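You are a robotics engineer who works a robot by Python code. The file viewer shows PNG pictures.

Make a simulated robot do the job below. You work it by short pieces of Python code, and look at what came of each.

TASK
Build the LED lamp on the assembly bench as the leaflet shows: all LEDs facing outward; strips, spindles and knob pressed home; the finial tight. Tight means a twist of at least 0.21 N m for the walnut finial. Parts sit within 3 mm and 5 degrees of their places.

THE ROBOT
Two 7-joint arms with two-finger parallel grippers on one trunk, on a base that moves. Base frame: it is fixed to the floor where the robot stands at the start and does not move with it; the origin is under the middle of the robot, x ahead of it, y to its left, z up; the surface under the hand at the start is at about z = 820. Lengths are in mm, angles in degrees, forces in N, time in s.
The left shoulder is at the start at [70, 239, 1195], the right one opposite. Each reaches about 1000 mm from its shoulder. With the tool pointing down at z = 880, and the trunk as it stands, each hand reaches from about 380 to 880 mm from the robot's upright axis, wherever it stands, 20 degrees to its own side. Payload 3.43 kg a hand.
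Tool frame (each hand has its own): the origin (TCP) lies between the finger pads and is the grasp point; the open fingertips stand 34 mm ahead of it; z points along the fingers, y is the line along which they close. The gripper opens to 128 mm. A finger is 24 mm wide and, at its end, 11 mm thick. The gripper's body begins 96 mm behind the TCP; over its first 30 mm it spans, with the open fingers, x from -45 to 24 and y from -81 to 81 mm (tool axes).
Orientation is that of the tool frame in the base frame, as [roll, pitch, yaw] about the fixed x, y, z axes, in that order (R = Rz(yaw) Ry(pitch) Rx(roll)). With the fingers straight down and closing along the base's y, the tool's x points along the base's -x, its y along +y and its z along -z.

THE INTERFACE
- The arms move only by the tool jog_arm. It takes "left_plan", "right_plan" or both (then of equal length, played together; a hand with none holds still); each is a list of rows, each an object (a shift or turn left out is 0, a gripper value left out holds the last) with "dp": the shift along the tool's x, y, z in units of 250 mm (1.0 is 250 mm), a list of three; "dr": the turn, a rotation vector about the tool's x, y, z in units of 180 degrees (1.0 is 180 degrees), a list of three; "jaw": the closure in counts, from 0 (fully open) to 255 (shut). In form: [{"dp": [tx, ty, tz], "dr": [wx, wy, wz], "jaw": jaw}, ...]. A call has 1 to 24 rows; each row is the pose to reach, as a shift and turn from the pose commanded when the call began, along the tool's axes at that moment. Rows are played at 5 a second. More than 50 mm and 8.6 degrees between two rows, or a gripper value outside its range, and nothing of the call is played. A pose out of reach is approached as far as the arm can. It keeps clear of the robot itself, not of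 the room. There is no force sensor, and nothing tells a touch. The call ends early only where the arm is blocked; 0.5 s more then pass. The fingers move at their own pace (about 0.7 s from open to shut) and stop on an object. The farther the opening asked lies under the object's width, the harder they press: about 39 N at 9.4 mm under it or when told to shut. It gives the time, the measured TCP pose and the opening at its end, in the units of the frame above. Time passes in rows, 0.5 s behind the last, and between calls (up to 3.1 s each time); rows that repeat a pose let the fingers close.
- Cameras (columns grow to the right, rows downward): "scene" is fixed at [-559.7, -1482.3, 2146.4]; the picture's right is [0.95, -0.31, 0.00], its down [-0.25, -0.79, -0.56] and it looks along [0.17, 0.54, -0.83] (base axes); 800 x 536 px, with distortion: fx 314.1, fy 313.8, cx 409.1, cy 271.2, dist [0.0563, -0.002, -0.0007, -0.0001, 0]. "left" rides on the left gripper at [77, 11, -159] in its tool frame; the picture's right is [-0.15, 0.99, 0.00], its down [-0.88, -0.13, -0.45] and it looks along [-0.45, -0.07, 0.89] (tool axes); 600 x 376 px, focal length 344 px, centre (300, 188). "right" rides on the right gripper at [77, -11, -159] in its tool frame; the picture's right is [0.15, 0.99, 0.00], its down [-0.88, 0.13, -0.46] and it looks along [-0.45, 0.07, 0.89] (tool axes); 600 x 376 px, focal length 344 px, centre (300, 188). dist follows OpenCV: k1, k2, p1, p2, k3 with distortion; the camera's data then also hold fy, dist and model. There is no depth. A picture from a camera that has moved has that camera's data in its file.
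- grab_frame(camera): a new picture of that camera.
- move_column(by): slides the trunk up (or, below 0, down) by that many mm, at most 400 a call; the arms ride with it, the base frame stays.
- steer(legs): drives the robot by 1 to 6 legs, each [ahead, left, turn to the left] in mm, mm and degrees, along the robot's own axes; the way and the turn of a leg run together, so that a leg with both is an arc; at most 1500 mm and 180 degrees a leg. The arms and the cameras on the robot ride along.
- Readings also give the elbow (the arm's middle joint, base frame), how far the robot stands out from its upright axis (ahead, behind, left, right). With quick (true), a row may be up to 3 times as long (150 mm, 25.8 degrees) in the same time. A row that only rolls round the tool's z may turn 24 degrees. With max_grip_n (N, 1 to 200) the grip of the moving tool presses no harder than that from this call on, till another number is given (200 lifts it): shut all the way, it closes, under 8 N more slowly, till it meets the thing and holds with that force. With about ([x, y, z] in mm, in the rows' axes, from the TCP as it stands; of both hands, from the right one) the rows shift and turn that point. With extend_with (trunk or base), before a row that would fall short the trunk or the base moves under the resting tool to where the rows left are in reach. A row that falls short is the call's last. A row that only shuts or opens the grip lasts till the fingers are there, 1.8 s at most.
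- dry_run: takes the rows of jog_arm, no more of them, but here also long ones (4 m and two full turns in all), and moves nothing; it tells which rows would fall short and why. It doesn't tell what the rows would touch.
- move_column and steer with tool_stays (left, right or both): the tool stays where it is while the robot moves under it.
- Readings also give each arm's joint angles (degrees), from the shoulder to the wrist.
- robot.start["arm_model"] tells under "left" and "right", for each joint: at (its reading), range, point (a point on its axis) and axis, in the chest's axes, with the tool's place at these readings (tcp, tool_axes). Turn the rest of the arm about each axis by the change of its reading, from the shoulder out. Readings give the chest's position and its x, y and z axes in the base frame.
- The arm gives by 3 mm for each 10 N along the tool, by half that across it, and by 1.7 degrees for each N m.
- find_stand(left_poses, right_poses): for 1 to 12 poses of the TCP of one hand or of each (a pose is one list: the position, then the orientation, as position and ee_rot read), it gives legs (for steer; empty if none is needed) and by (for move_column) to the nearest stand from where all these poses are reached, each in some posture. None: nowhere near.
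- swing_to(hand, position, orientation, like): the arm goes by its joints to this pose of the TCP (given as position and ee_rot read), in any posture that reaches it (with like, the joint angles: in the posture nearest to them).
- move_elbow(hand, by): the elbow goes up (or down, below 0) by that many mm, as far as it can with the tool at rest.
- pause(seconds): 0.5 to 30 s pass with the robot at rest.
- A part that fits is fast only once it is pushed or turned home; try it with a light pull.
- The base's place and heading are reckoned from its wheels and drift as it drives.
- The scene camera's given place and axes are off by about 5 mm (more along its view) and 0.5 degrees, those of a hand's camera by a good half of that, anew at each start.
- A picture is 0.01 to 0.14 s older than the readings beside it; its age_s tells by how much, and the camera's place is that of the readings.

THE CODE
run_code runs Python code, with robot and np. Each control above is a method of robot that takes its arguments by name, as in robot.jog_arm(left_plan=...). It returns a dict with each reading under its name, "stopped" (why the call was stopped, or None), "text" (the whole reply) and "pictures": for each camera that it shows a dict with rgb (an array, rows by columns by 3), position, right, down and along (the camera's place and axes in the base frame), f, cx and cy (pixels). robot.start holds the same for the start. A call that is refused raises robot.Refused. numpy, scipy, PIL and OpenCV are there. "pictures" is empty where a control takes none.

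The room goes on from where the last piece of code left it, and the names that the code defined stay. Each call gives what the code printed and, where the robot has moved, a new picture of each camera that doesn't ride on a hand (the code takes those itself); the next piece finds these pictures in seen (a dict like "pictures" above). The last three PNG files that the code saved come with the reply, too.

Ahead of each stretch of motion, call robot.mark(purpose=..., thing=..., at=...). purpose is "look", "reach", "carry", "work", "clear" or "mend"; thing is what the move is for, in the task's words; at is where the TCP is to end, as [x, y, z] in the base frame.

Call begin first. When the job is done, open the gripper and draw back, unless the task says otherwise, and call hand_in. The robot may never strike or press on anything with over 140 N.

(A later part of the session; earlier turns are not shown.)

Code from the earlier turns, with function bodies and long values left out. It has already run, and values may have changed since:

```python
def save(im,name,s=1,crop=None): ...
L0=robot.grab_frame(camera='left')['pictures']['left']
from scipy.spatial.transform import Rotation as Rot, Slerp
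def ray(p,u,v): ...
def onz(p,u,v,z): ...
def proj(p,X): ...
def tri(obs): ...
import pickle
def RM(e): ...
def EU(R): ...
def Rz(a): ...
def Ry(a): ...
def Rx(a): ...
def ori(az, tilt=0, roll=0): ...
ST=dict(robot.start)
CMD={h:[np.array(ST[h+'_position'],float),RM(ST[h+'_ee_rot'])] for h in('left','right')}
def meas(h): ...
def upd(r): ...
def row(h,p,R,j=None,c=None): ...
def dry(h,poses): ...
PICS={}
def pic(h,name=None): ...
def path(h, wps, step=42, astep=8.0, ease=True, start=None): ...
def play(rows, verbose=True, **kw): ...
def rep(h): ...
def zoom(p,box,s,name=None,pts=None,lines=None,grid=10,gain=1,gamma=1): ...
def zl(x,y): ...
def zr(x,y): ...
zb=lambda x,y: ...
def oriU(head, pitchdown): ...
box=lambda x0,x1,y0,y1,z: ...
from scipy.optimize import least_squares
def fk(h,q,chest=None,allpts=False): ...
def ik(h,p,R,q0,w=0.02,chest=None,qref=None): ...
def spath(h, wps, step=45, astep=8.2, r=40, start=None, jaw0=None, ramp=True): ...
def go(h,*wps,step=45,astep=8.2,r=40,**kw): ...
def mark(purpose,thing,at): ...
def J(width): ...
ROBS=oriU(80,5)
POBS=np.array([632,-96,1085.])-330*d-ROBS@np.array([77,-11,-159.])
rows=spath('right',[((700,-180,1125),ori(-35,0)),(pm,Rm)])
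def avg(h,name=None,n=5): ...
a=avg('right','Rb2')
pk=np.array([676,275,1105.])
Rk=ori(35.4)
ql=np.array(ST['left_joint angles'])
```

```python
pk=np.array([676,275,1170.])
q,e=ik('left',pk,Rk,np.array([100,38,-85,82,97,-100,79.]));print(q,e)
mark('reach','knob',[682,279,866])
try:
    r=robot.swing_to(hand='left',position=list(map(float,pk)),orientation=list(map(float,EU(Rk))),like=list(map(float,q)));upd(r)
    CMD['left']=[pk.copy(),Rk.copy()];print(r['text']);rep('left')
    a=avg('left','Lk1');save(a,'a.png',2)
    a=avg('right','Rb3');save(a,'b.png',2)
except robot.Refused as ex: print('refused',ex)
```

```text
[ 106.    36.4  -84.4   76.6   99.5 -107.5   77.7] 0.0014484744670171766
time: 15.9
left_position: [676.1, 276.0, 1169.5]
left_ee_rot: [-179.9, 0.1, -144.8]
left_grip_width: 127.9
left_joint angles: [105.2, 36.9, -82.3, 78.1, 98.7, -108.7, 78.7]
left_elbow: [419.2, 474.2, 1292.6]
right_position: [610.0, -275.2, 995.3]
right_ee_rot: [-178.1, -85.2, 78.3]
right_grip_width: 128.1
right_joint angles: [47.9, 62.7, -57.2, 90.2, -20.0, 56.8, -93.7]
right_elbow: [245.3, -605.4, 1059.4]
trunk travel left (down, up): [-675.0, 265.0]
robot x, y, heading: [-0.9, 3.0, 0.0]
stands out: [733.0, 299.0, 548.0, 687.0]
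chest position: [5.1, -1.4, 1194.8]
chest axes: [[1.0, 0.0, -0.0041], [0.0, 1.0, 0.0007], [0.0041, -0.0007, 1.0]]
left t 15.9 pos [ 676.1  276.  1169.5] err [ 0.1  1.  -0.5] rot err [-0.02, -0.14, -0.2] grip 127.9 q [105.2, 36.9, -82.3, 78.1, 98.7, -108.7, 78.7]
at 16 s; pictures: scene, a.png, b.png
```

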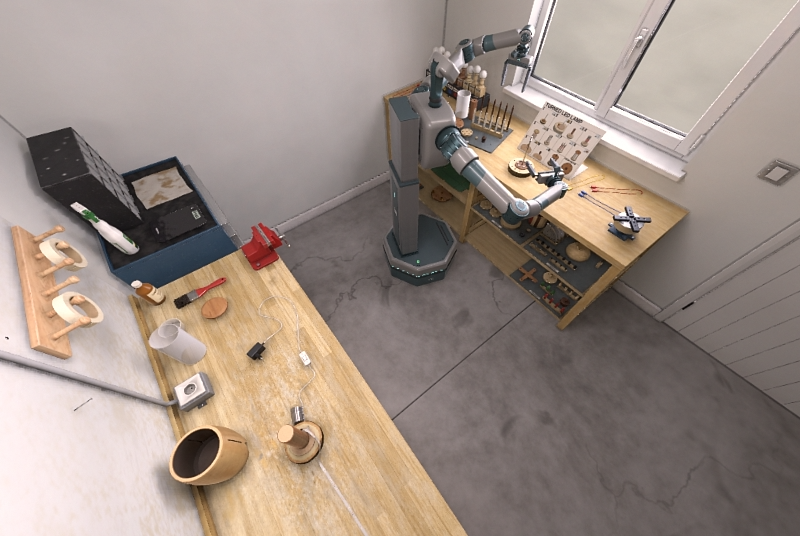

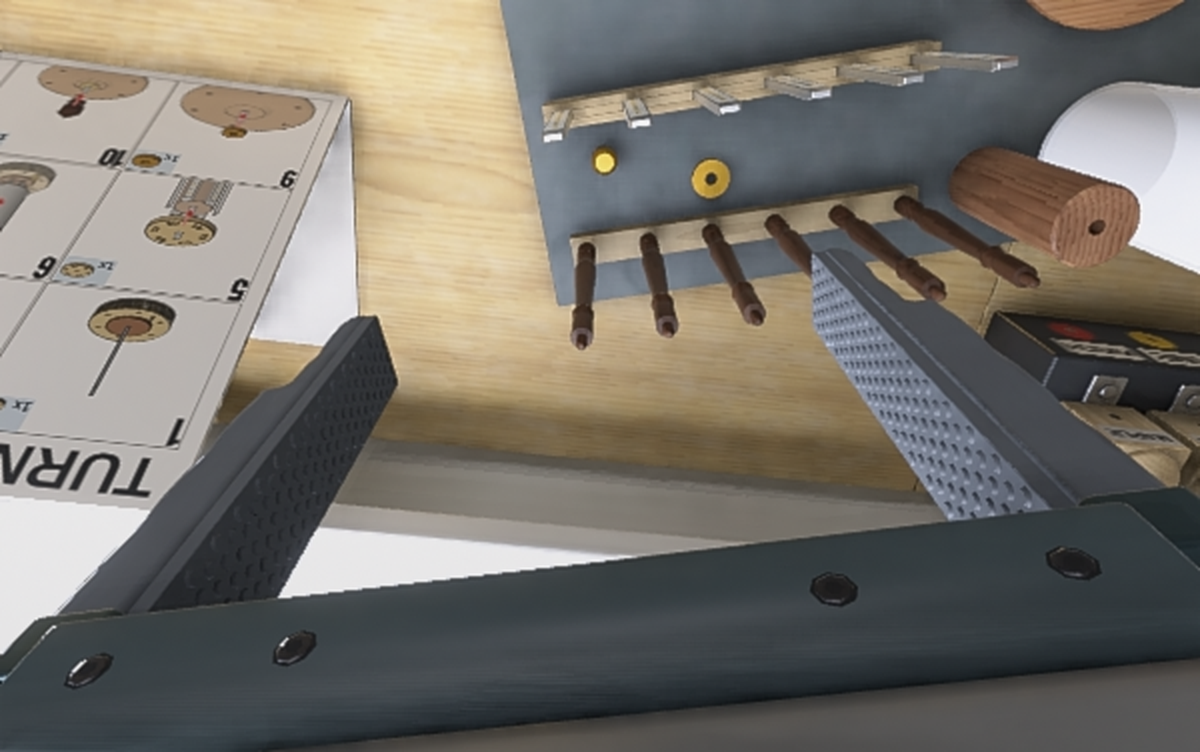

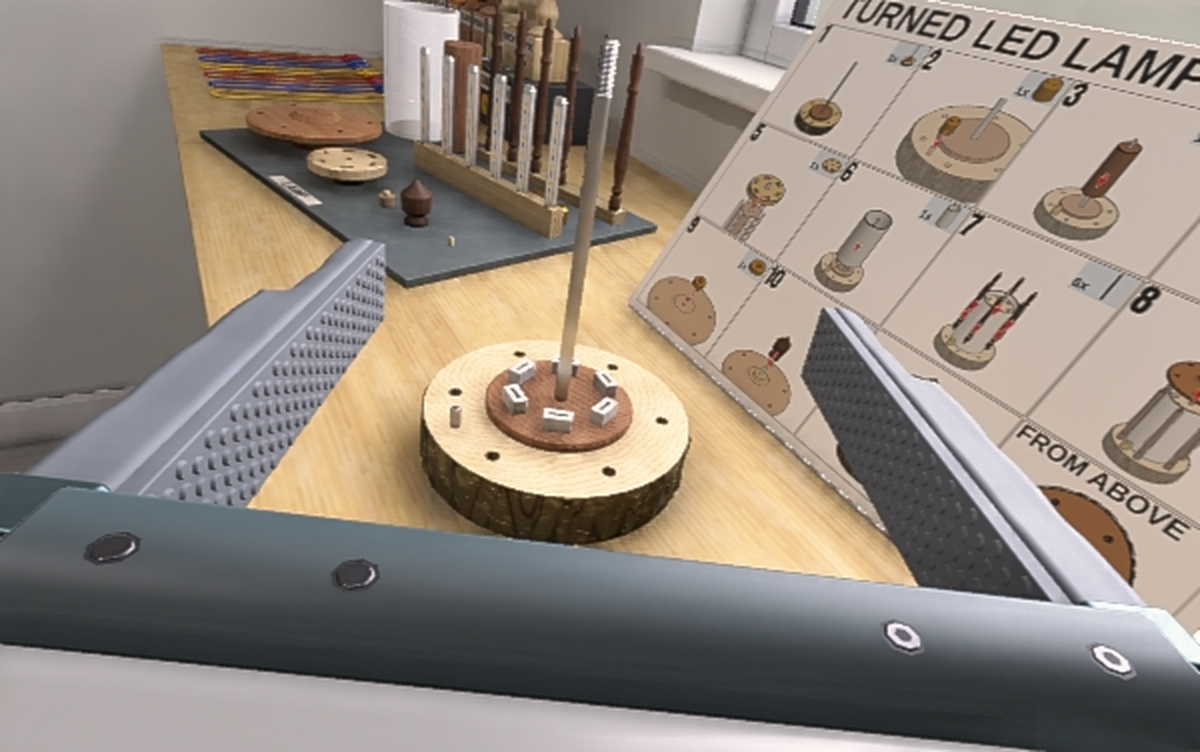

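```python
X,e=tri([(PICS['Lk1'],302,80.5),(L0,*zl(400,718))]);print(X,e)
go('left',((680,277,1040),Rk,J(40)))
a=avg('left','Lk2');save(a,'a.png',2)
a=avg('right','Rb4');save(a,'b.png',2)
for n,p in PICS.items():
    if 'hand' in p: print(n,p['R'].T@(p['position']-p['tcp']),(p['R'].T@np.array([p['right'],p['down'],p['along']]).T).T.round(4).tolist(),p['f'])
```

```text
[679.9 279.5 847.6] [0.2421822605796451, 0.24218226057949818]
left t 17.2 pos [ 679.7  277.1 1040. ] err [-0.3  0.1  0. ] rot err [0.0, 0.0, -0.2] grip 40.4 q [98.4, 40.1, -90.4, 84.7, 95.8, -95.5, 80.1]
leaf1 [  78.2   -9.9 -159.1] [[0.1489, 0.9888, -0.0007], [-0.8803, 0.1322, -0.4556], [-0.4505, 0.0685, 0.8902]] 344.1
L1 [  77.    12.7 -161.4] [[-0.1449, 0.9895, 0.0002], [-0.8819, -0.1291, -0.4534], [-0.4485, -0.0658, 0.8914]] 344.1
R1 [  78.2   -9.9 -159.1] [[0.1489, 0.9888, -0.0007], [-0.8803, 0.1322, -0.4556], [-0.4505, 0.0685, 0.8902]] 344.1
L0 [  76.9   12.8 -161.5] [[-0.1464, 0.9892, -0.0007], [-0.882, -0.1308, -0.4527], [-0.4479, -0.0657, 0.8917]] 344.1
R0 [  77.5  -12.2 -159.4] [[0.1462, 0.9892, -0.0006], [-0.8799, 0.1297, -0.4572], [-0.4522, 0.0674, 0.8893]] 344.1
Rb1 [  77.4  -12.3 -158.6] [[0.147, 0.9891, -0.003], [-0.8802, 0.1294, -0.4564], [-0.4511, 0.0696, 0.8898]] 344.1
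Rb2 [  77.4  -11.4 -157.8] [[0.1462, 0.9893, 0.0003], [-0.8813, 0.1304, -0.4542], [-0.4494, 0.0661, 0.8908]] 344.1
Lk1 [  76.8    9.7 -160.2] [[-0.1456, 0.9894, -0.0016], [-0.8819, -0.1304, -0.4529], [-0.4484, -0.0646, 0.8915]] 344.1
Rb3 [  76.9  -13.2 -159.1] [[0.1478, 0.989, -0.0018], [-0.8804, 0.1308, -0.4558], [-0.4505, 0.069, 0.8901]] 344.1
Lk2 [  76.2   11.8 -160.1] [[-0.1442, 0.9895, -0.001], [-0.8807, -0.1288, -0.4558], [-0.4512, -0.0649, 0.8901]] 344.1
Rb4 [  77.   -12.6 -159.3] [[0.1479, 0.989, 0.0014], [-0.8803, 0.1323, -0.4557], [-0.4509, 0.0662, 0.8901]] 344.1
at 17 s; pictures: scene, a.png, b.png
```

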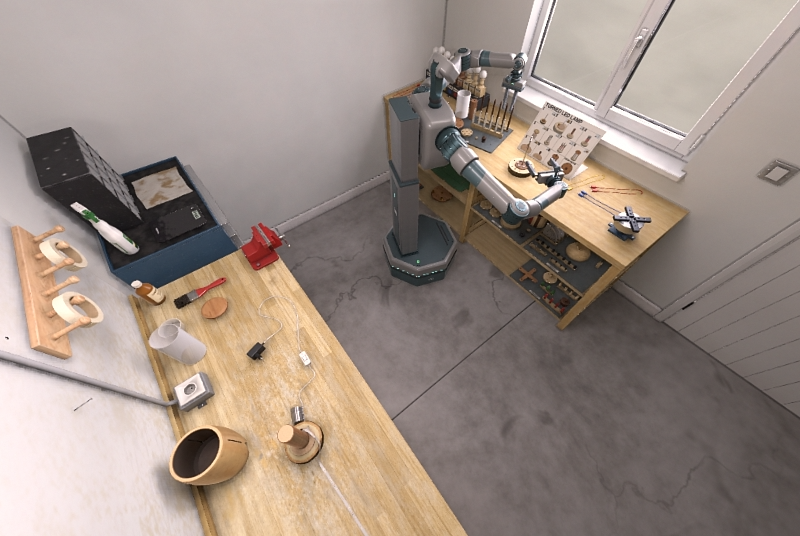

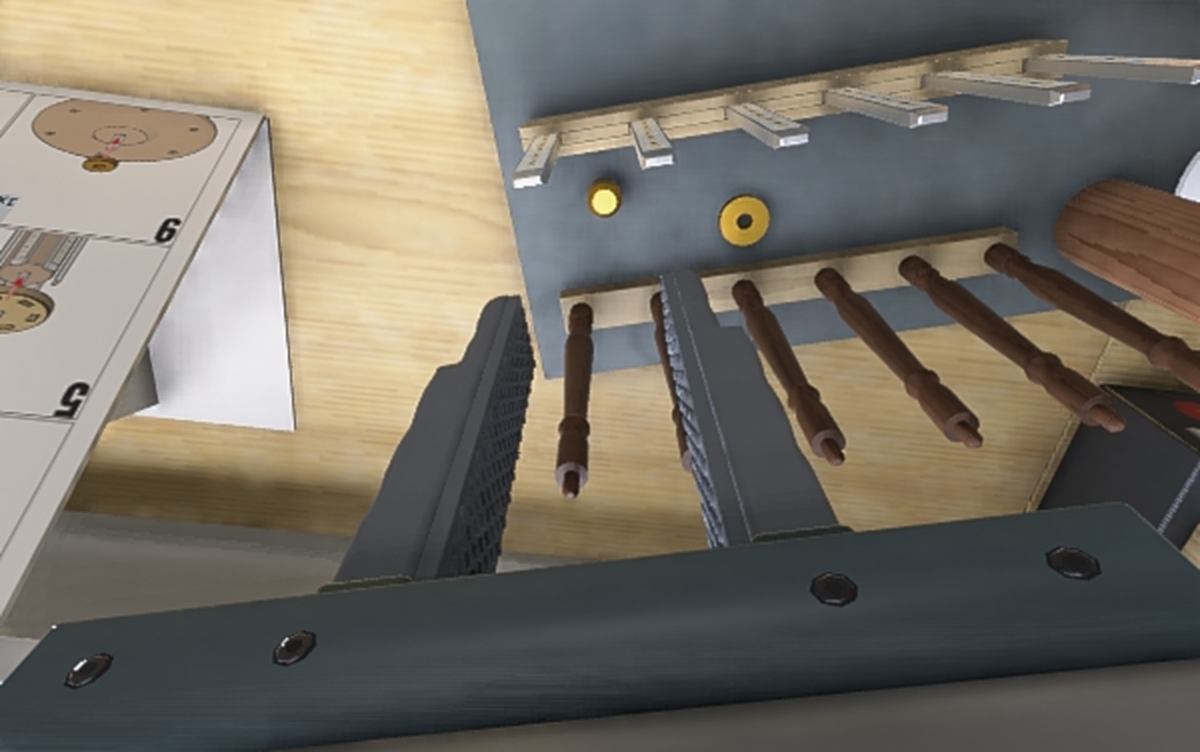

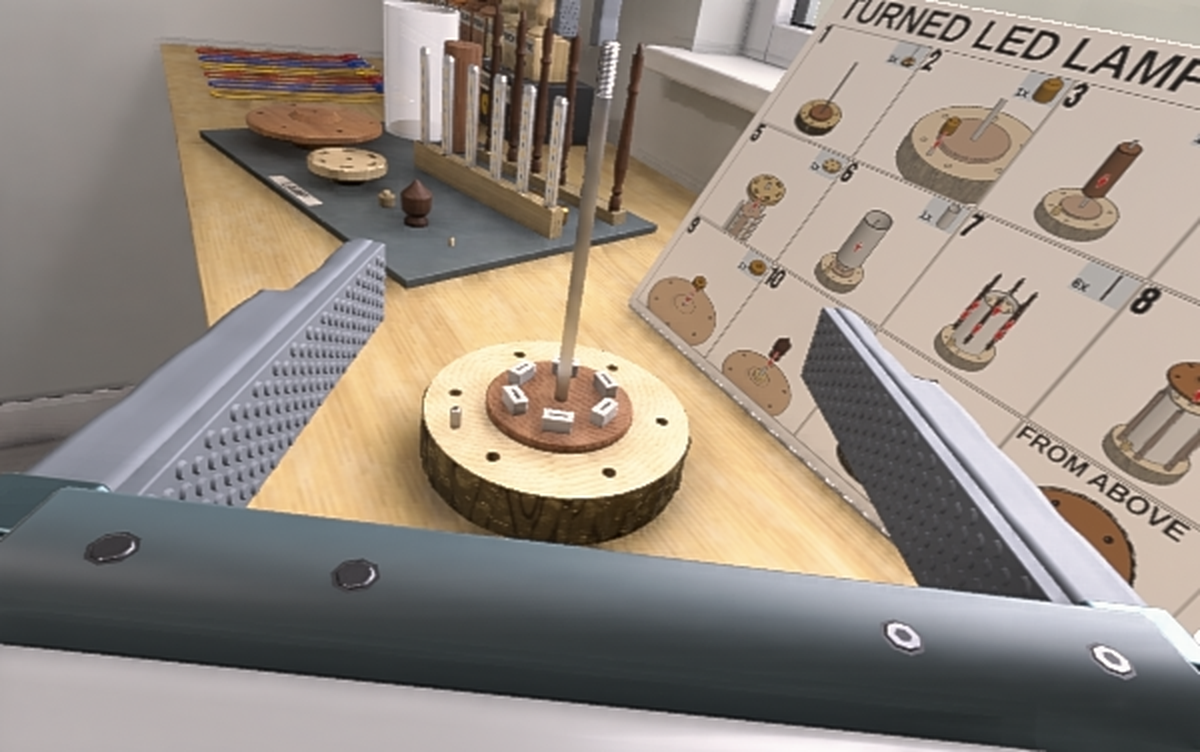

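```python
zoom(PICS['Lk1'],(260,10,530,185),6,'a.png')
zoom(PICS['Lk2'],(245,10,425,255),6,'b.png')
zoom(PICS['Lk2'],(400,10,600,255),6,'c.png')
```

```text
at 17 s; pictures: a.png, b.png, c.png
```

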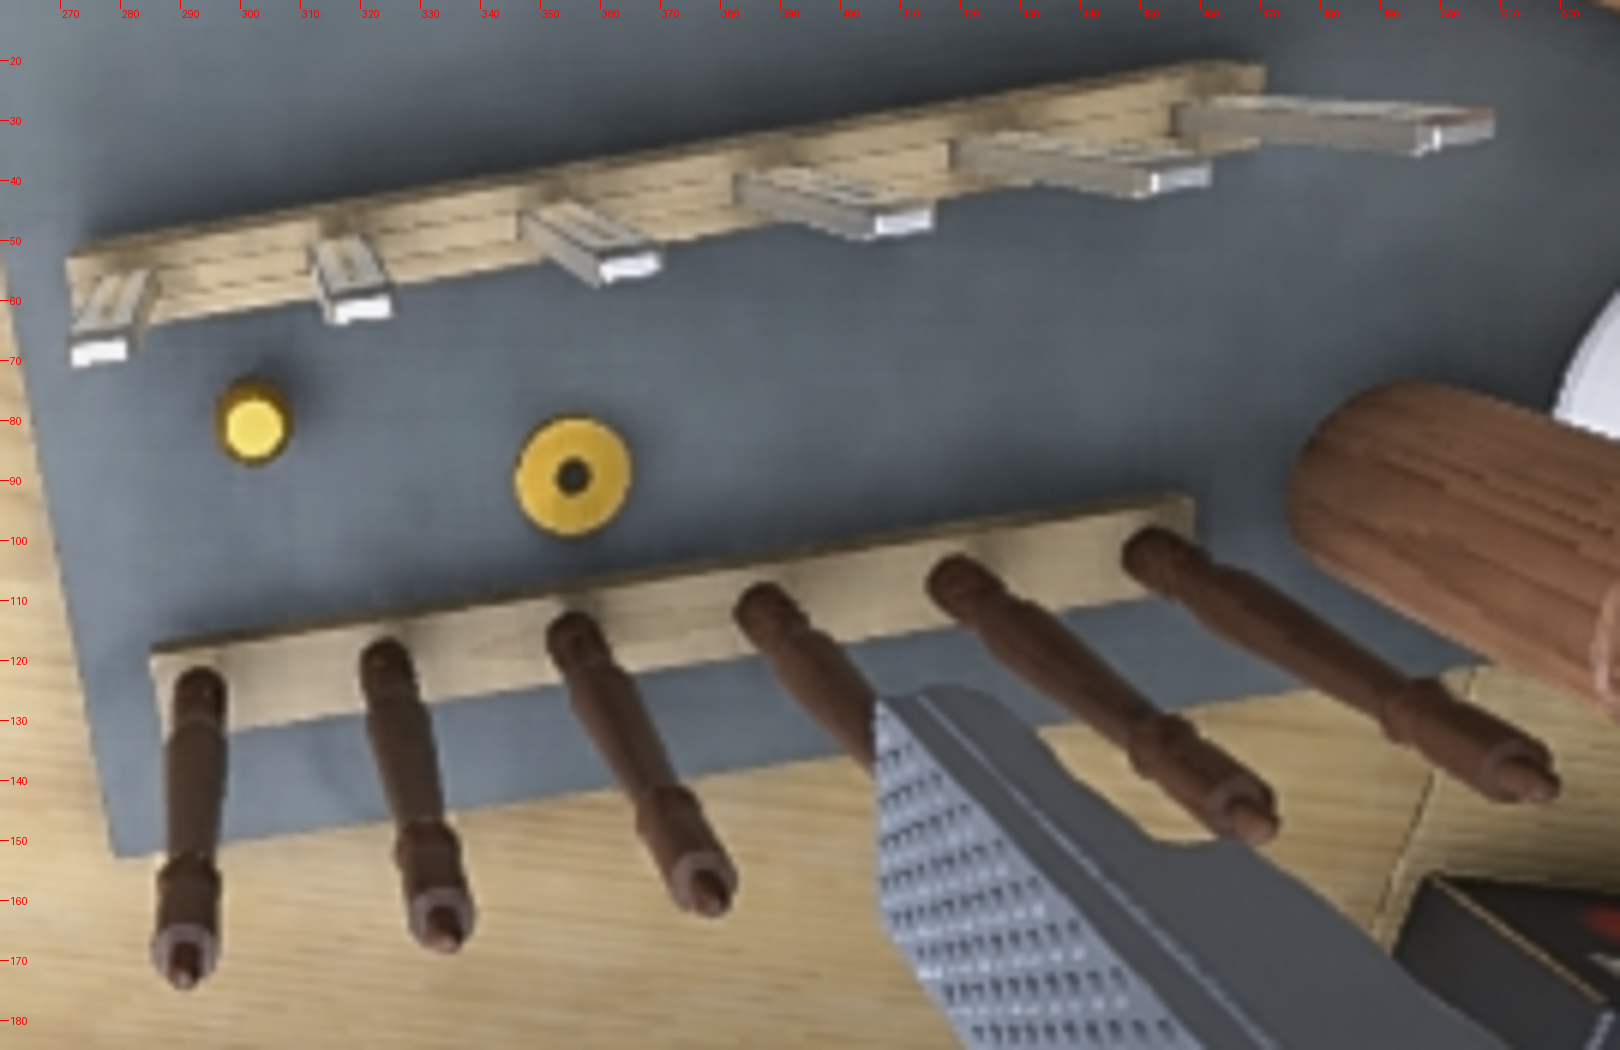

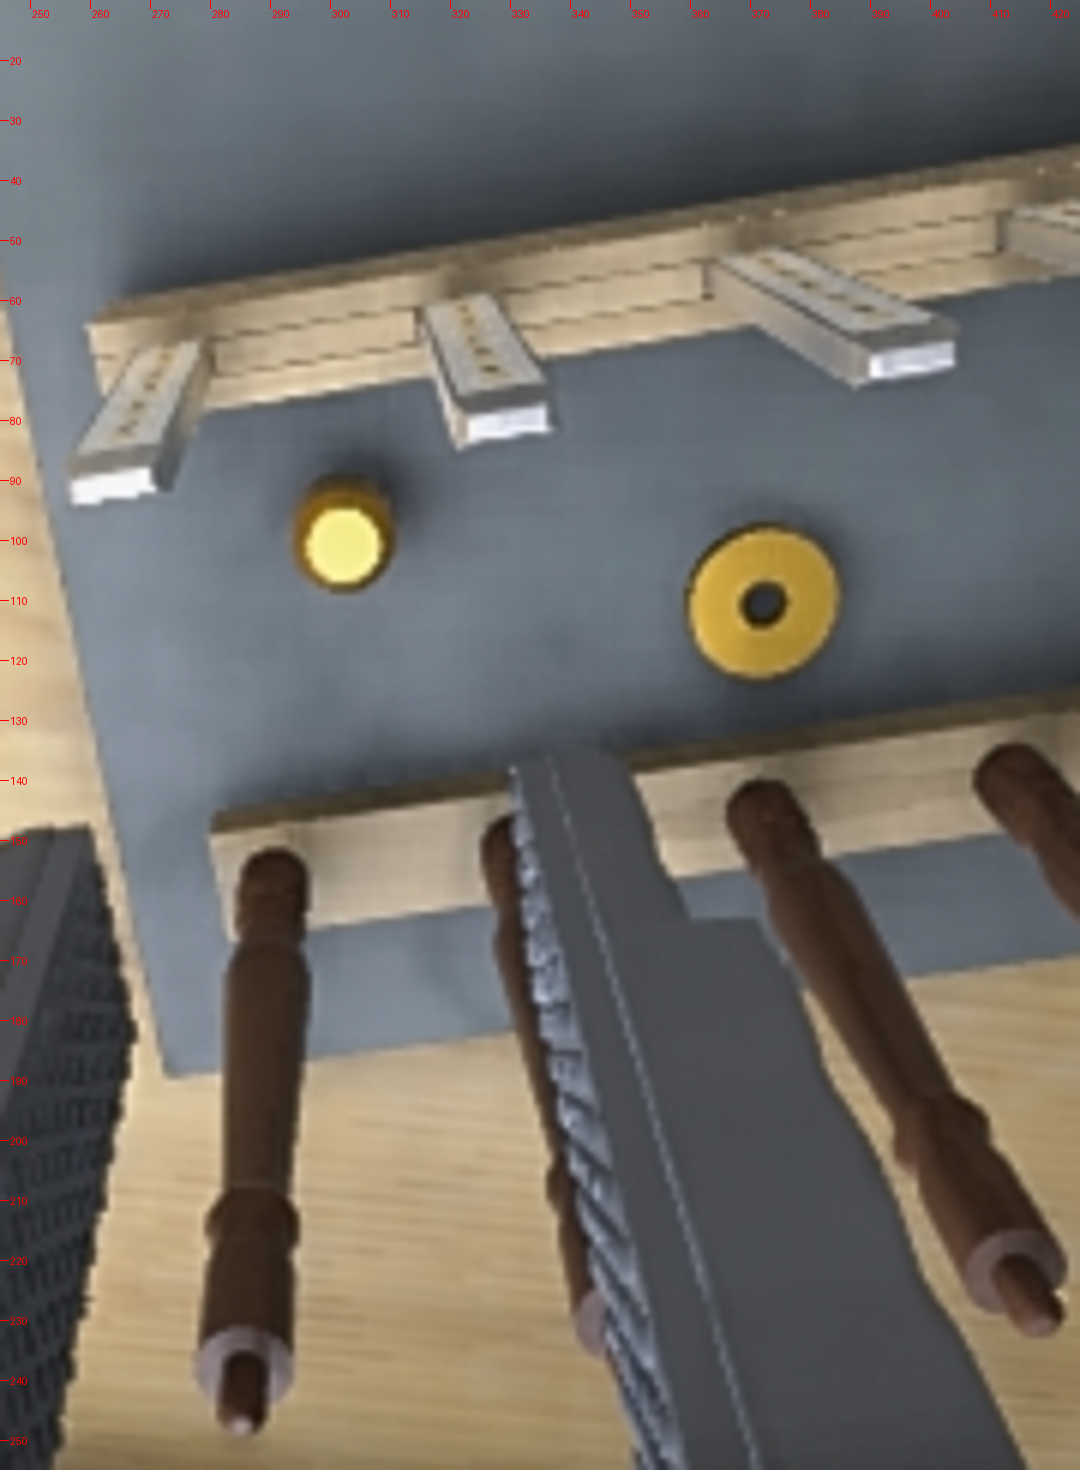

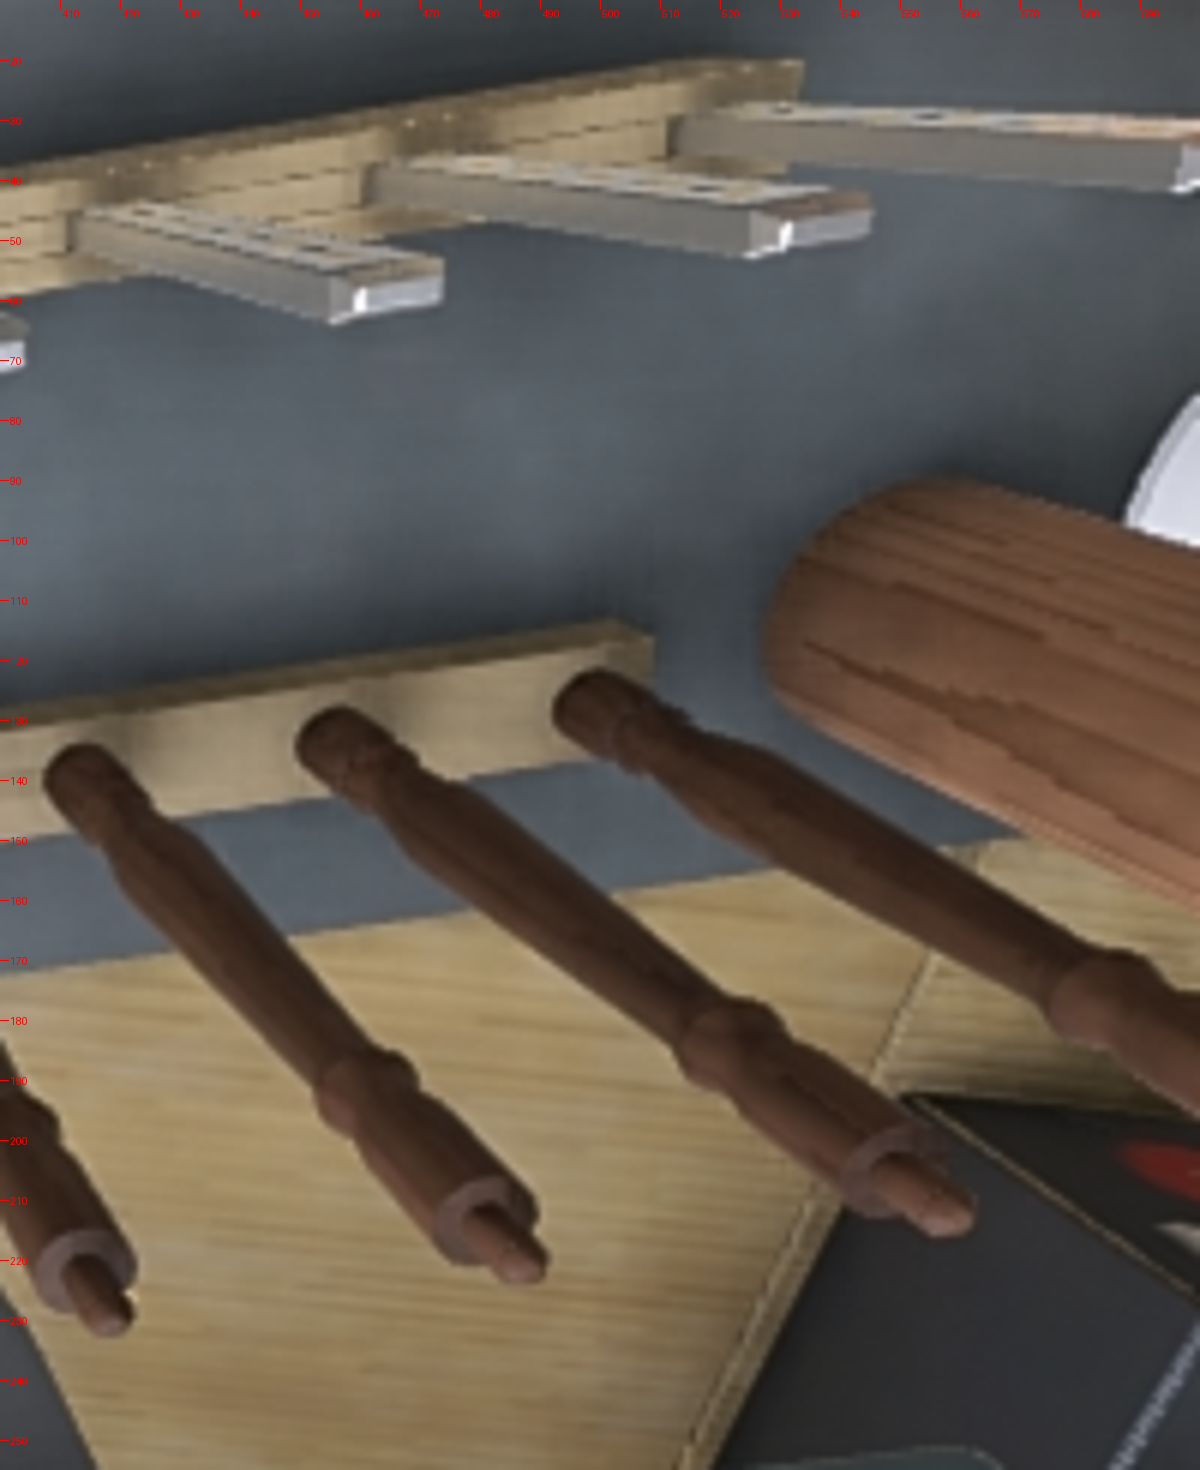

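```python
OBS={}
def add(pn,org,d,sig=0.35):
    x0,y0,s=org
    for k,(x,y) in d.items(): OBS[(pn,k)]=(x0+x/s,y0+y/s,sig)
def seq(pre,l): return {pre+str(i+1):v for i,v in enumerate(l) if v is not None}
add('Lk1',(260,10,6),{**seq('st',[(99,351),(362,308),(628,265),(904,221),(1181,179),(1464,131)]),'knob':(254,426),'wash':(574,476),**seq('sh',[(186,953),(441,917),(703,882),None,(1243,802),(1518,764)]),**seq('tip',[(185,980),(447,943),(713,905),None,(1264,828),(1545,788)]),'mat2':(117,856),'rkS':(152,657),'rkL':(68,260)})
add('Lk2',(245,10,6),{**seq('st',[(113,485),(508,422),(912,359)]),'knob':(344,546),'wash':(765,603),'sh1':(244,1368),'sh3':(1016,1272),'tip1':(241,1424),'tip3':(1046,1324),'mat2':(165,1077),'rkS':(210,833),'rkL':(86,326)})
add('Lk2',(400,10,6),{'st4':(401,295),'st5':(829,229),'sh4':(486,1221),'sh5':(897,1175),'tip4':(530,1270),'tip5':(957,1222)})
add('L0',(140,120,6),{**seq('st',[(98,969),(216,866),(342,751),(475,632),(620,502),(773,365)]),'knob':(400,718),'wash':(642,597),'sh6':(1114,767),'sh5':(948,891),'tip6':(1118,799),'tip5':(947,924),'rkS':(469,866),'peg2':(238,119),'fin':(65,305)})
add('R0',(430,0,5),{**seq('st',[(369,848),(578,763),(787,675)]),'sh1':(545,1258),'sh2':(755,1187),'tip1':(574,1285),'tip2':(790,1214),'peg2':(563,84),'fin':(403,197),'peg1':(93,303),'rkL':(128,693)})
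add('Rb2',(110,0,7),{**seq('st',[(1192,340),(1082,299),(982,259),(887,227),(800,195),(716,166)]),**seq('tip',[(1470,150),(1356,119),(1252,90),(1152,63),(1062,38)]),'fin':(688,627),'peg1':(809,828),'peg2':(582,664),'mat2':(1530,795),'rkL':(1160,735),'rkS':(1376,752),'topc':(338,388),'capc':(449,554)},0.5)
add('L0',(0,0,2),{'topc':(599.5,97.5),'capc':(428.5,207.5),'peg1':(276,371),'mat1':(168,341)},0.5)
add('R0',(0,0,2),{'mat1':(791,43)},0.5);add('Rb2',(0,0,2),{'mat1':(406,281)},0.6)
add('Rb1',(225,45,8),{**seq('h',[(479,161),(839,286),(926,641),(639,886),(260,758),(186,389)]),**seq('s',[(440,340),None,(752,449),(695,619),(504,648),(376,510)]),'shaft':(154,553)},0.2)
add('Rb2',(200,160,9),{**seq('h',[(536,154),(955,214),(1177,456),(939,686),(415,614),(246,325)]),**seq('s',[(547,209),None,(923,261),(920,387),(710,429),(517,328)]),'shaft':(248,400)},0.2)
def camR(p):
    U,_,V=np.linalg.svd(np.array([p['right'],p['down'],p['along']]).T);return U@V
def corr(p,m,d=None):
    R=camR(p);c=np.array(p['position'])+R@m[:3];R=R@Rot.from_rotvec(np.radians(m[3:6])).as_matrix()
    if d is not None: c=c+d[:3];R=Rot.from_rotvec(np.radians(d[3:6])).as_matrix()@R
    q={k:v for k,v in p.items()};q.update(position=c,right=R[:,0],down=R[:,1],along=R[:,2]);return q
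MOUNT={'left':np.zeros(6),'right':np.zeros(6)};PT={};CAM={}
def BA(verbose=True):
    pns=sorted({k[0] for k in OBS});cnt={}
    for pn,k in OBS: cnt[k]=cnt.get(k,0)+1
    ks=sorted(k for k in cnt if cnt[k]>1)
    X0=[tri([(corr(PICS[pn],MOUNT[PICS[pn]['hand']]),*OBS[(pn,k)][:2]) for pn in pns if (pn,k) in OBS])[0] for k in ks]
    idx={pn:[i for i,k in enumerate(ks) if (pn,k) in OBS] for pn in pns}
    uv={pn:np.array([OBS[(pn,ks[i])] for i in idx[pn]]) for pn in pns}
    def un(x): return {'left':x[:6],'right':x[6:12]},x[12:12+6*len(pns)].reshape(-1,6),x[12+6*len(pns):].reshape(-1,3)
    def f(x):
        M,D,X=un(x);r=[x[:12]/np.tile([2,2,2,.25,.25,.25],2),(D/np.array([.8,.8,.8,.1,.1,.1])).ravel()]
        for pn,d in zip(pns,D):
            c=corr(PICS[pn],M[PICS[pn]['hand']],d);r.append(((proj(c,X[idx[pn]])-uv[pn][:,:2])/uv[pn][:,2:]).ravel())
        return np.concatenate(r)
    s=least_squares(f,np.r_[MOUNT['left'],MOUNT['right'],np.zeros(6*len(pns)),np.ravel(X0)],loss='soft_l1',f_scale=2)
    M,D,X=un(s.x);MOUNT.update(M);PT.update(dict(zip(ks,X)))
    sd=np.sqrt(np.diag(np.linalg.inv(s.jac.T@s.jac)))
    for pn,d in zip(pns,D):
        CAM[pn]=corr(PICS[pn],M[PICS[pn]['hand']],d);e=proj(CAM[pn],X[idx[pn]])-uv[pn][:,:2]
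        if verbose: print(pn,d.round(2).tolist(),'rms',np.sqrt((e**2).mean()).round(2),[(ks[i],v.round(1).tolist()) for i,v in zip(idx[pn],e) if np.abs(v).max()>0.8])
    print({h:m.round(2).tolist() for h,m in M.items()},sd[:12].round(2).tolist())
    return ks
ks=BA()
for k in ks: print(k,PT[k])
```

```text
L0 [0.24, 0.04, 0.08, -0.03, -0.05, 0.0] rms 0.15 []
Lk1 [-0.21, 0.42, -0.21, 0.03, -0.05, -0.03] rms 0.21 []
Lk2 [-0.0, -0.52, 0.15, -0.02, 0.15, 0.02] rms 0.19 []
R0 [0.28, 0.35, -0.16, 0.07, -0.04, -0.04] rms 0.28 [('st3', [1.0, -0.4])]
Rb1 [-0.6, 0.06, 0.12, 0.01, 0.03, 0.07] rms 0.1 []
Rb2 [0.26, -0.36, 0.02, -0.0, -0.02, 0.02] rms 0.22 []
{'left': [0.57, 0.06, -0.13, 0.09, 0.07, 0.08], 'right': [0.45, 1.57, -0.63, -0.18, -0.06, -0.12]} [1.24, 1.28, 1.45, 0.15, 0.14, 0.14, 1.31, 1.25, 1.52, 0.13, 0.12, 0.13]
capc [456.8 354.5 854. ]
fin [533.3 244.3 873.3]
h1 [615.9 -41.1 856. ]
h2 [675.5 -52.9 856.1]
h3 [ 695.3 -110.1  855.8]
h4 [ 655.4 -156.1  855.8]
h5 [ 595.9 -144.6  856.1]
h6 [576.  -87.2 856.2]
knob [679.  281.6 849.3]
mat1 [534.1 115.5 828.3]
mat2 [795.1 300.5 826.9]
peg1 [568.8 195.3 837. ]
peg2 [502.6 288.  845.1]
rkL [664.4 229.4 860.7]
rkS [738.7 284.4 841.9]
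s1 [614.  -80.  871.1]
s3 [662.8 -90.1 871.6]
s4 [ 657.5 -118.3  871.3]
s5 [ 630.2 -127.1  870.5]
s6 [ 608.4 -109.   871.9]
sh1 [ 740.2  298.1 1000.7]
sh2 [ 714.4  334.1 1001.9]
sh3 [689.1 372.1 998.8]
sh5 [ 636.7  444.7 1000.5]
sh6 [ 610.2  481.1 1001. ]
shaft [ 576.5 -118.9  867.1]
st1 [662.6 242.8 962.9]
st2 [636.4 279.1 963.5]
st3 [610.7 315.5 962.6]
st4 [584.5 352.2 963.6]
st5 [558.5 389.  963.2]
st6 [532.4 425.4 963.5]
tip1 [ 740.5  298.3 1010.8]
tip2 [ 714.7  334.7 1011.5]
tip3 [ 688.6  371.3 1010.9]
tip4 [ 662.4  407.3 1011. ]
tip5 [ 637.   444.5 1010.5]
tip6 [ 611.1  481.3 1009.9]
topc [403.1 481.3 869.1]
wash [656.9 354.3 836.8]
at 17 s; pictures: none, as the robot has not moved
```

```python
NR=np.array([np.cos(np.radians(35.4)),np.sin(np.radians(35.4)),0]);AR=np.array([-NR[1],NR[0],0])
Rk=ori(35.4,2)
kg=PT['knob']-1.0*NR;kg[2]=835  # fingertip place
pg=kg-34*Rk[:,2];print(pg)
go('left',(pg+[0,0,60],Rk,J(30)))
a=avg('left','Lk3');zoom(a,(200,40,420,260),5,'a.png')
b=avg('right','Rb5')
pl,Rl=CMD['left'];cb=corr(b,MOUNT['right'])
bx=lambda x0,x1,y0,y1,z: [proj(cb,pl+Rl@np.array(v)) for v in[(x0,y0,z),(x1,y0,z),(x1,y1,z),(x0,y1,z),(x0,y0,z)]]
zoom(b,(220,0,350,120),9,'b.png',lines=[bx(-45,24,-81,81,-96),bx(-45,24,-81,81,-126)])
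s=avg('scene');u=proj(s,pl+[0,0,100]);print(u)
cb=s
zoom(s,(u[0]-25,u[1]-35,u[0]+25,u[1]+35),14,'c.png',lines=[bx(-45,24,-81,81,-96),bx(-45,24,-81,81,-126)])
```

```text
[677.2 280.3 869. ]
left t 18.7 pos [677.2 281.9 929.5] err [-0.   1.6  0.5] rot err [0.03, -0.22, -0.2] grip 30.3 q [90.5, 41.6, -94.8, 88.7, 88.2, -85.1, 82.4]
[507.7 106.3]
at 19 s; pictures: scene, a.png, b.png, c.png
```

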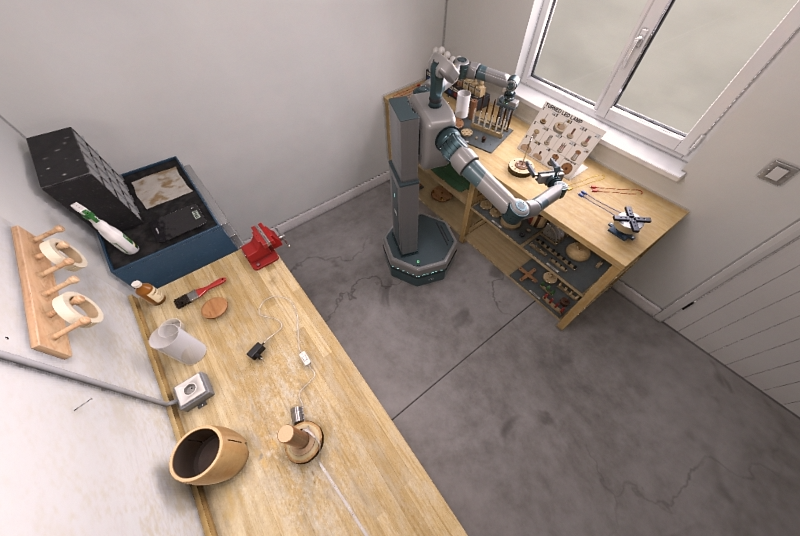

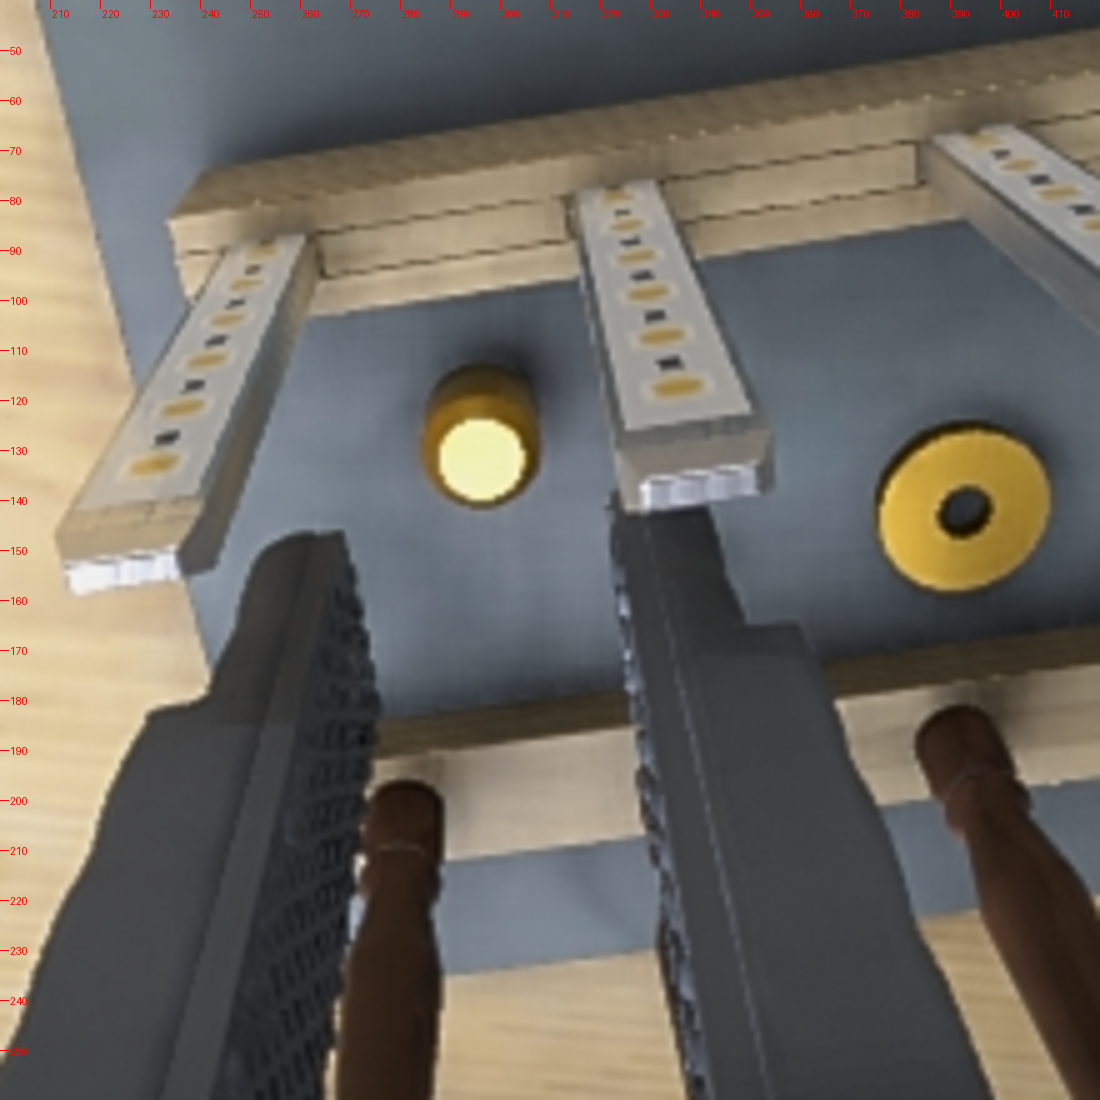

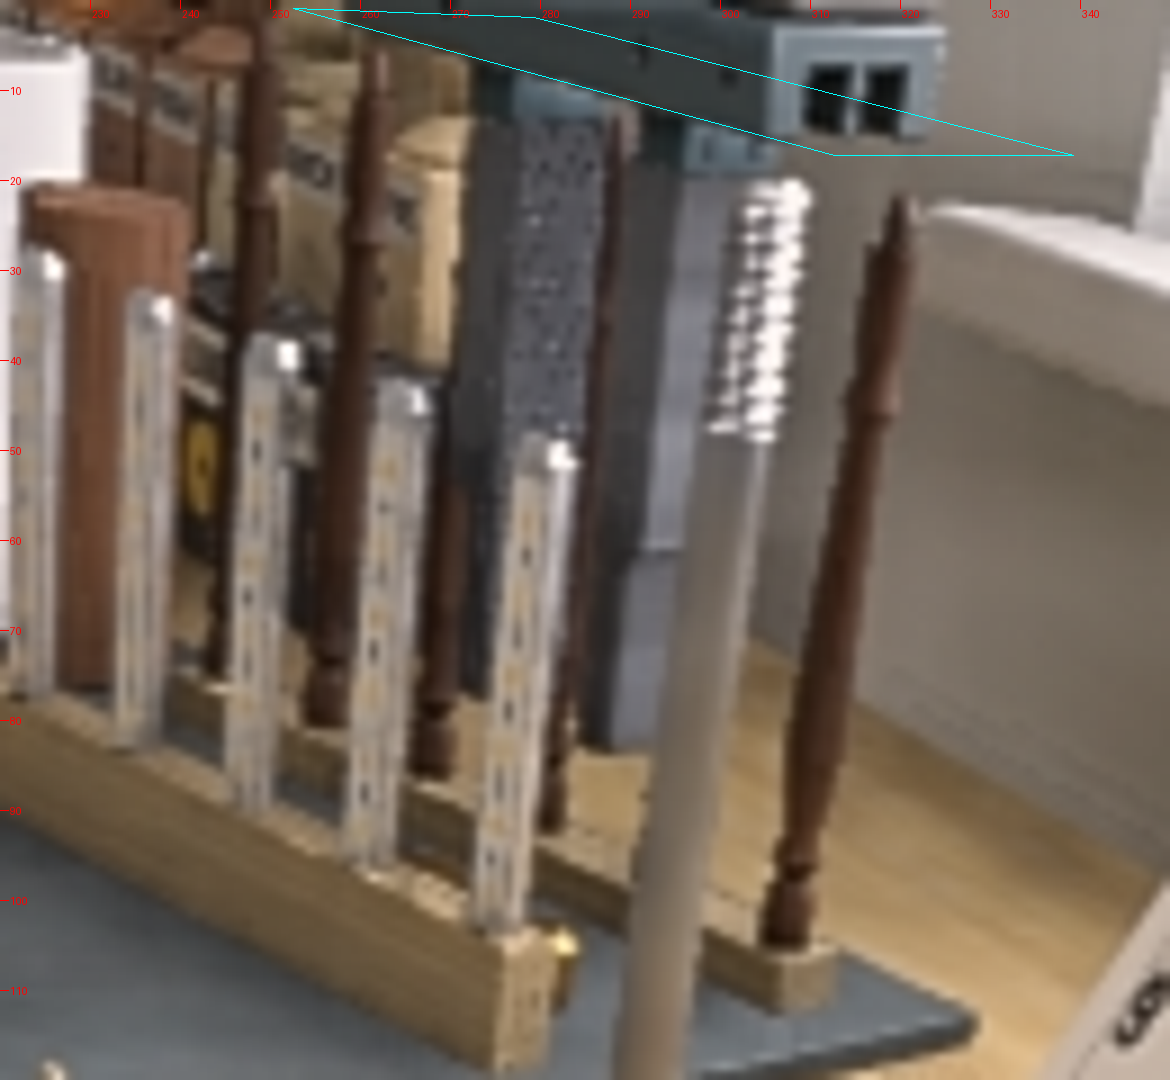

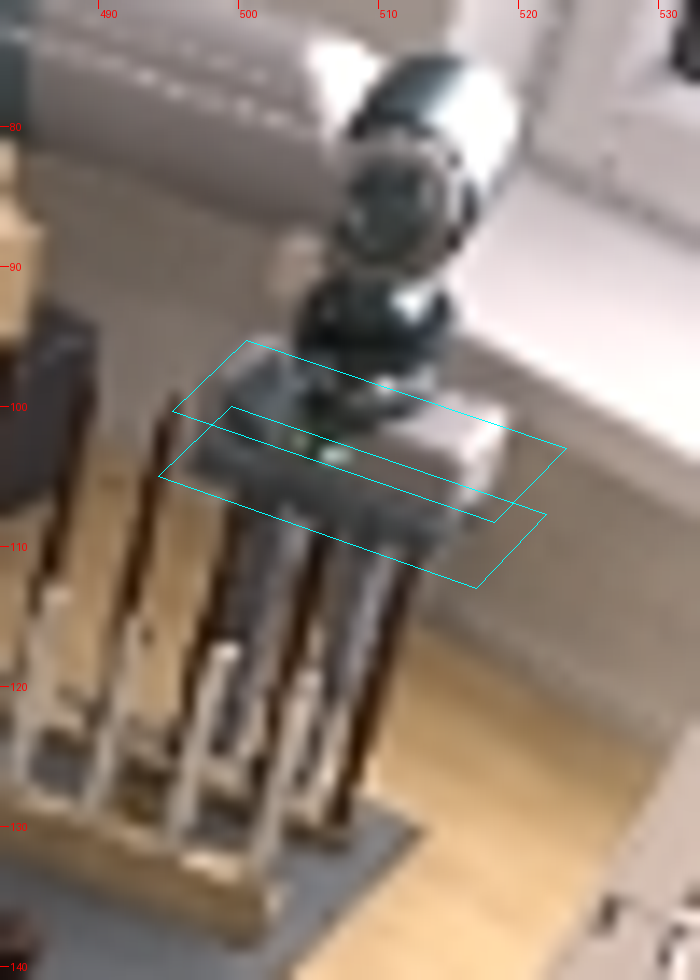

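```python
add('Lk3',(200,40,5),{'st1':(121,572),'st2':(699,487),'knob':(482,460),'wash':(966,510),'rkL':(168,219)})
BA()
def nomcam(h):
    s=1 if h=='left' else -1
    Ms=[p['R'].T@camR(p) for p in PICS.values() if p.get('hand')==h]
    return np.array([77,11*s,-159.]),Rot.from_matrix(Ms).mean().as_matrix()
def toolcam(h):
    c,R=nomcam(h);m=MOUNT[h];c=c+R@m[:3];R=R@Rot.from_rotvec(np.radians(m[3:])).as_matrix()
    return dict(position=c,right=R[:,0],down=R[:,1],along=R[:,2],f=344.1,cx=300.,cy=188.)
TC=toolcam('left')
def fing(w): return [[proj(TC,[x,s*w/2,z]) for x,z in[(12,-60),(12,34),(-12,34),(-12,-60)]] for s in(-1,1)]
zoom(PICS['Lk3'],(230,110,370,250),7,'a.png',lines=fing(30.3))
zoom(PICS['Lk1'],(150,110,450,250),5,'b.png',lines=fing(127.9))
def toolpose(c,h):
    T=toolcam(h);R=camR(c)@camR(T).T;return c['position']-R@T['position'],R
p,R=toolpose(CAM['Lk3'],'left');print(p,CMD['left'][0],np.degrees(Rot.from_matrix(R@CMD['left'][1].T).as_rotvec()))
print(R.T@(PT['knob']-p+[0,0,60]))
```

```text
L0 [0.28, -0.05, 0.04, -0.03, -0.05, 0.01] rms 0.15 []
Lk1 [-0.11, 0.27, -0.09, 0.03, -0.04, -0.02] rms 0.21 []
Lk2 [0.23, -0.74, 0.33, -0.03, 0.17, 0.03] rms 0.2 []
Lk3 [-0.47, 0.42, -0.32, 0.01, -0.02, -0.02] rms 0.07 []
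R0 [0.34, 0.32, -0.16, 0.06, -0.04, -0.04] rms 0.27 [('st3', [1.0, -0.3])]
Rb1 [-0.58, 0.06, 0.12, 0.01, 0.03, 0.06] rms 0.1 []
Rb2 [0.28, -0.34, 0.08, -0.0, -0.02, 0.01] rms 0.22 []
{'left': [0.92, -0.24, 0.08, 0.05, 0.02, 0.09], 'right': [0.46, 1.54, -0.52, -0.19, -0.05, -0.14]} [1.15, 1.18, 1.41, 0.14, 0.13, 0.14, 1.3, 1.24, 1.5, 0.13, 0.12, 0.13]
[677.1 282.  930.1] [677.2 280.3 929. ] [ 0.1 -0.3 -0.2]
[-0.5 -1.6 20.7]
at 19 s; pictures: a.png, b.png
```

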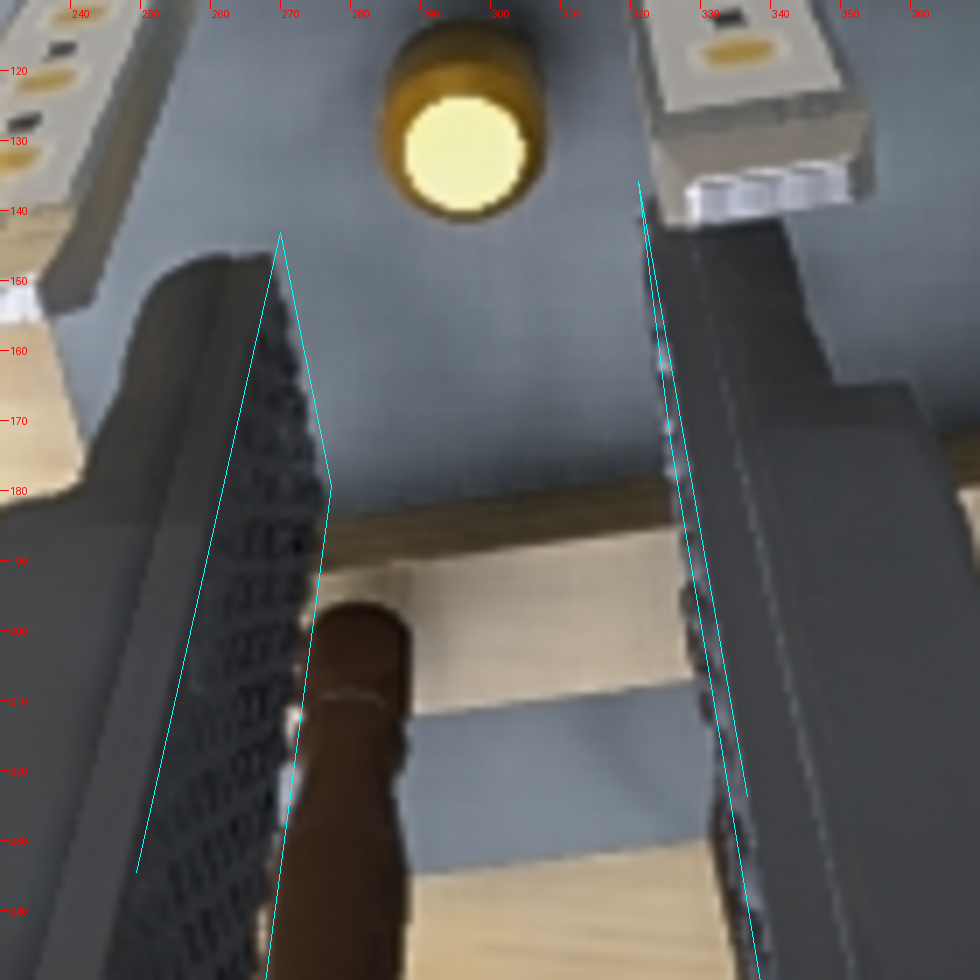

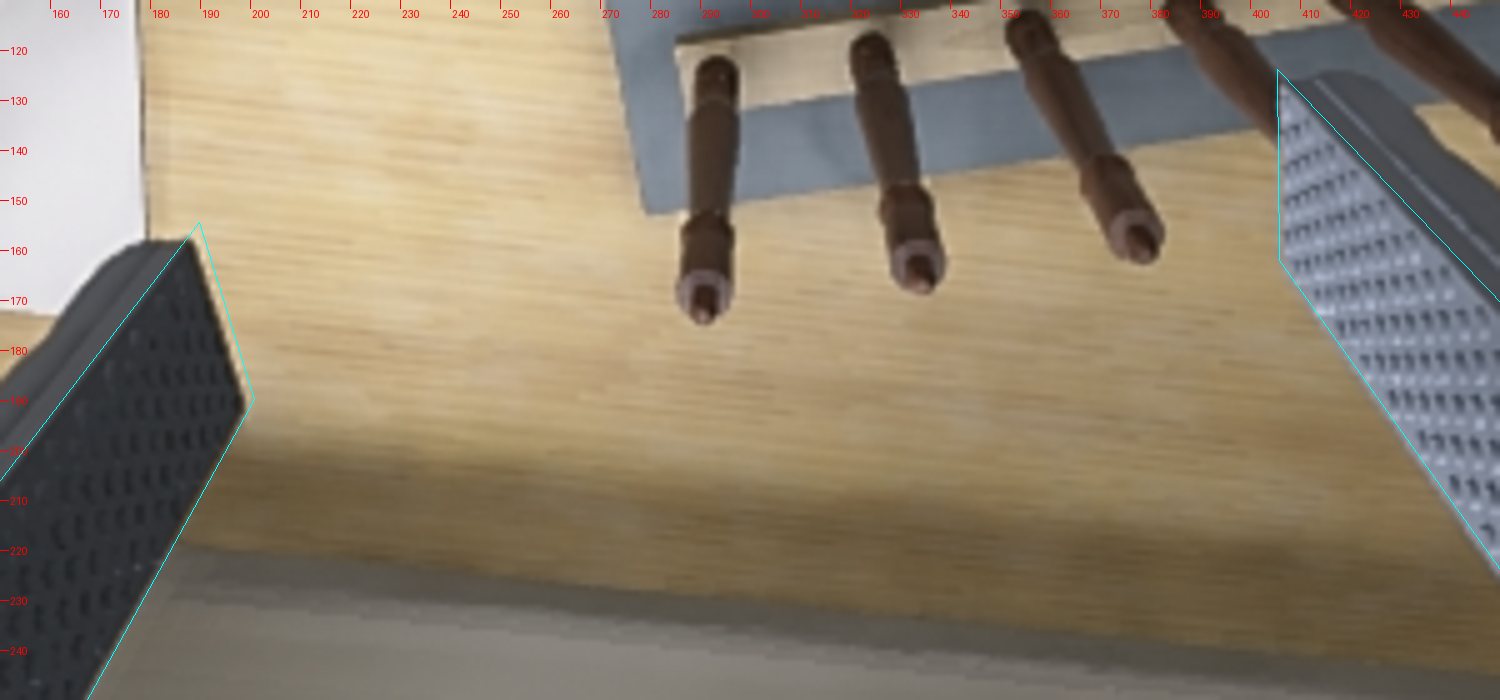

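```python
pg2=pg+np.array([0.6,-1.3,-1.0])
go('left',(pg2,Rk,J(26),22))
a=avg('left','Lk4')
play({'left':[(pg2,Rk,255)]})
b=avg('left','Lk5')
I=np.hstack([np.array(zoom(a,(230,100,370,250),5)),np.array(zoom(b,(230,100,370,250),5))]);save(I,'a.png')
save(b,'b.png',2)
```

```text
left t 20.1 pos [678.8 278.5 867.8] err [ 1.  -0.5 -0.2] rot err [0.06, -0.08, -0.2] grip 26.8 q [85.1, 40.6, -95.5, 86.9, 84.5, -80.7, 82.3]
left t 20.6 pos [677.6 279.4 866.3] err [-0.2  0.4 -1.7] rot err [0.08, 0.06, -0.2] grip 16.5 q [85.0, 40.5, -95.5, 86.8, 84.4, -80.7, 82.3]
at 21 s; pictures: scene, a.png, b.png
```

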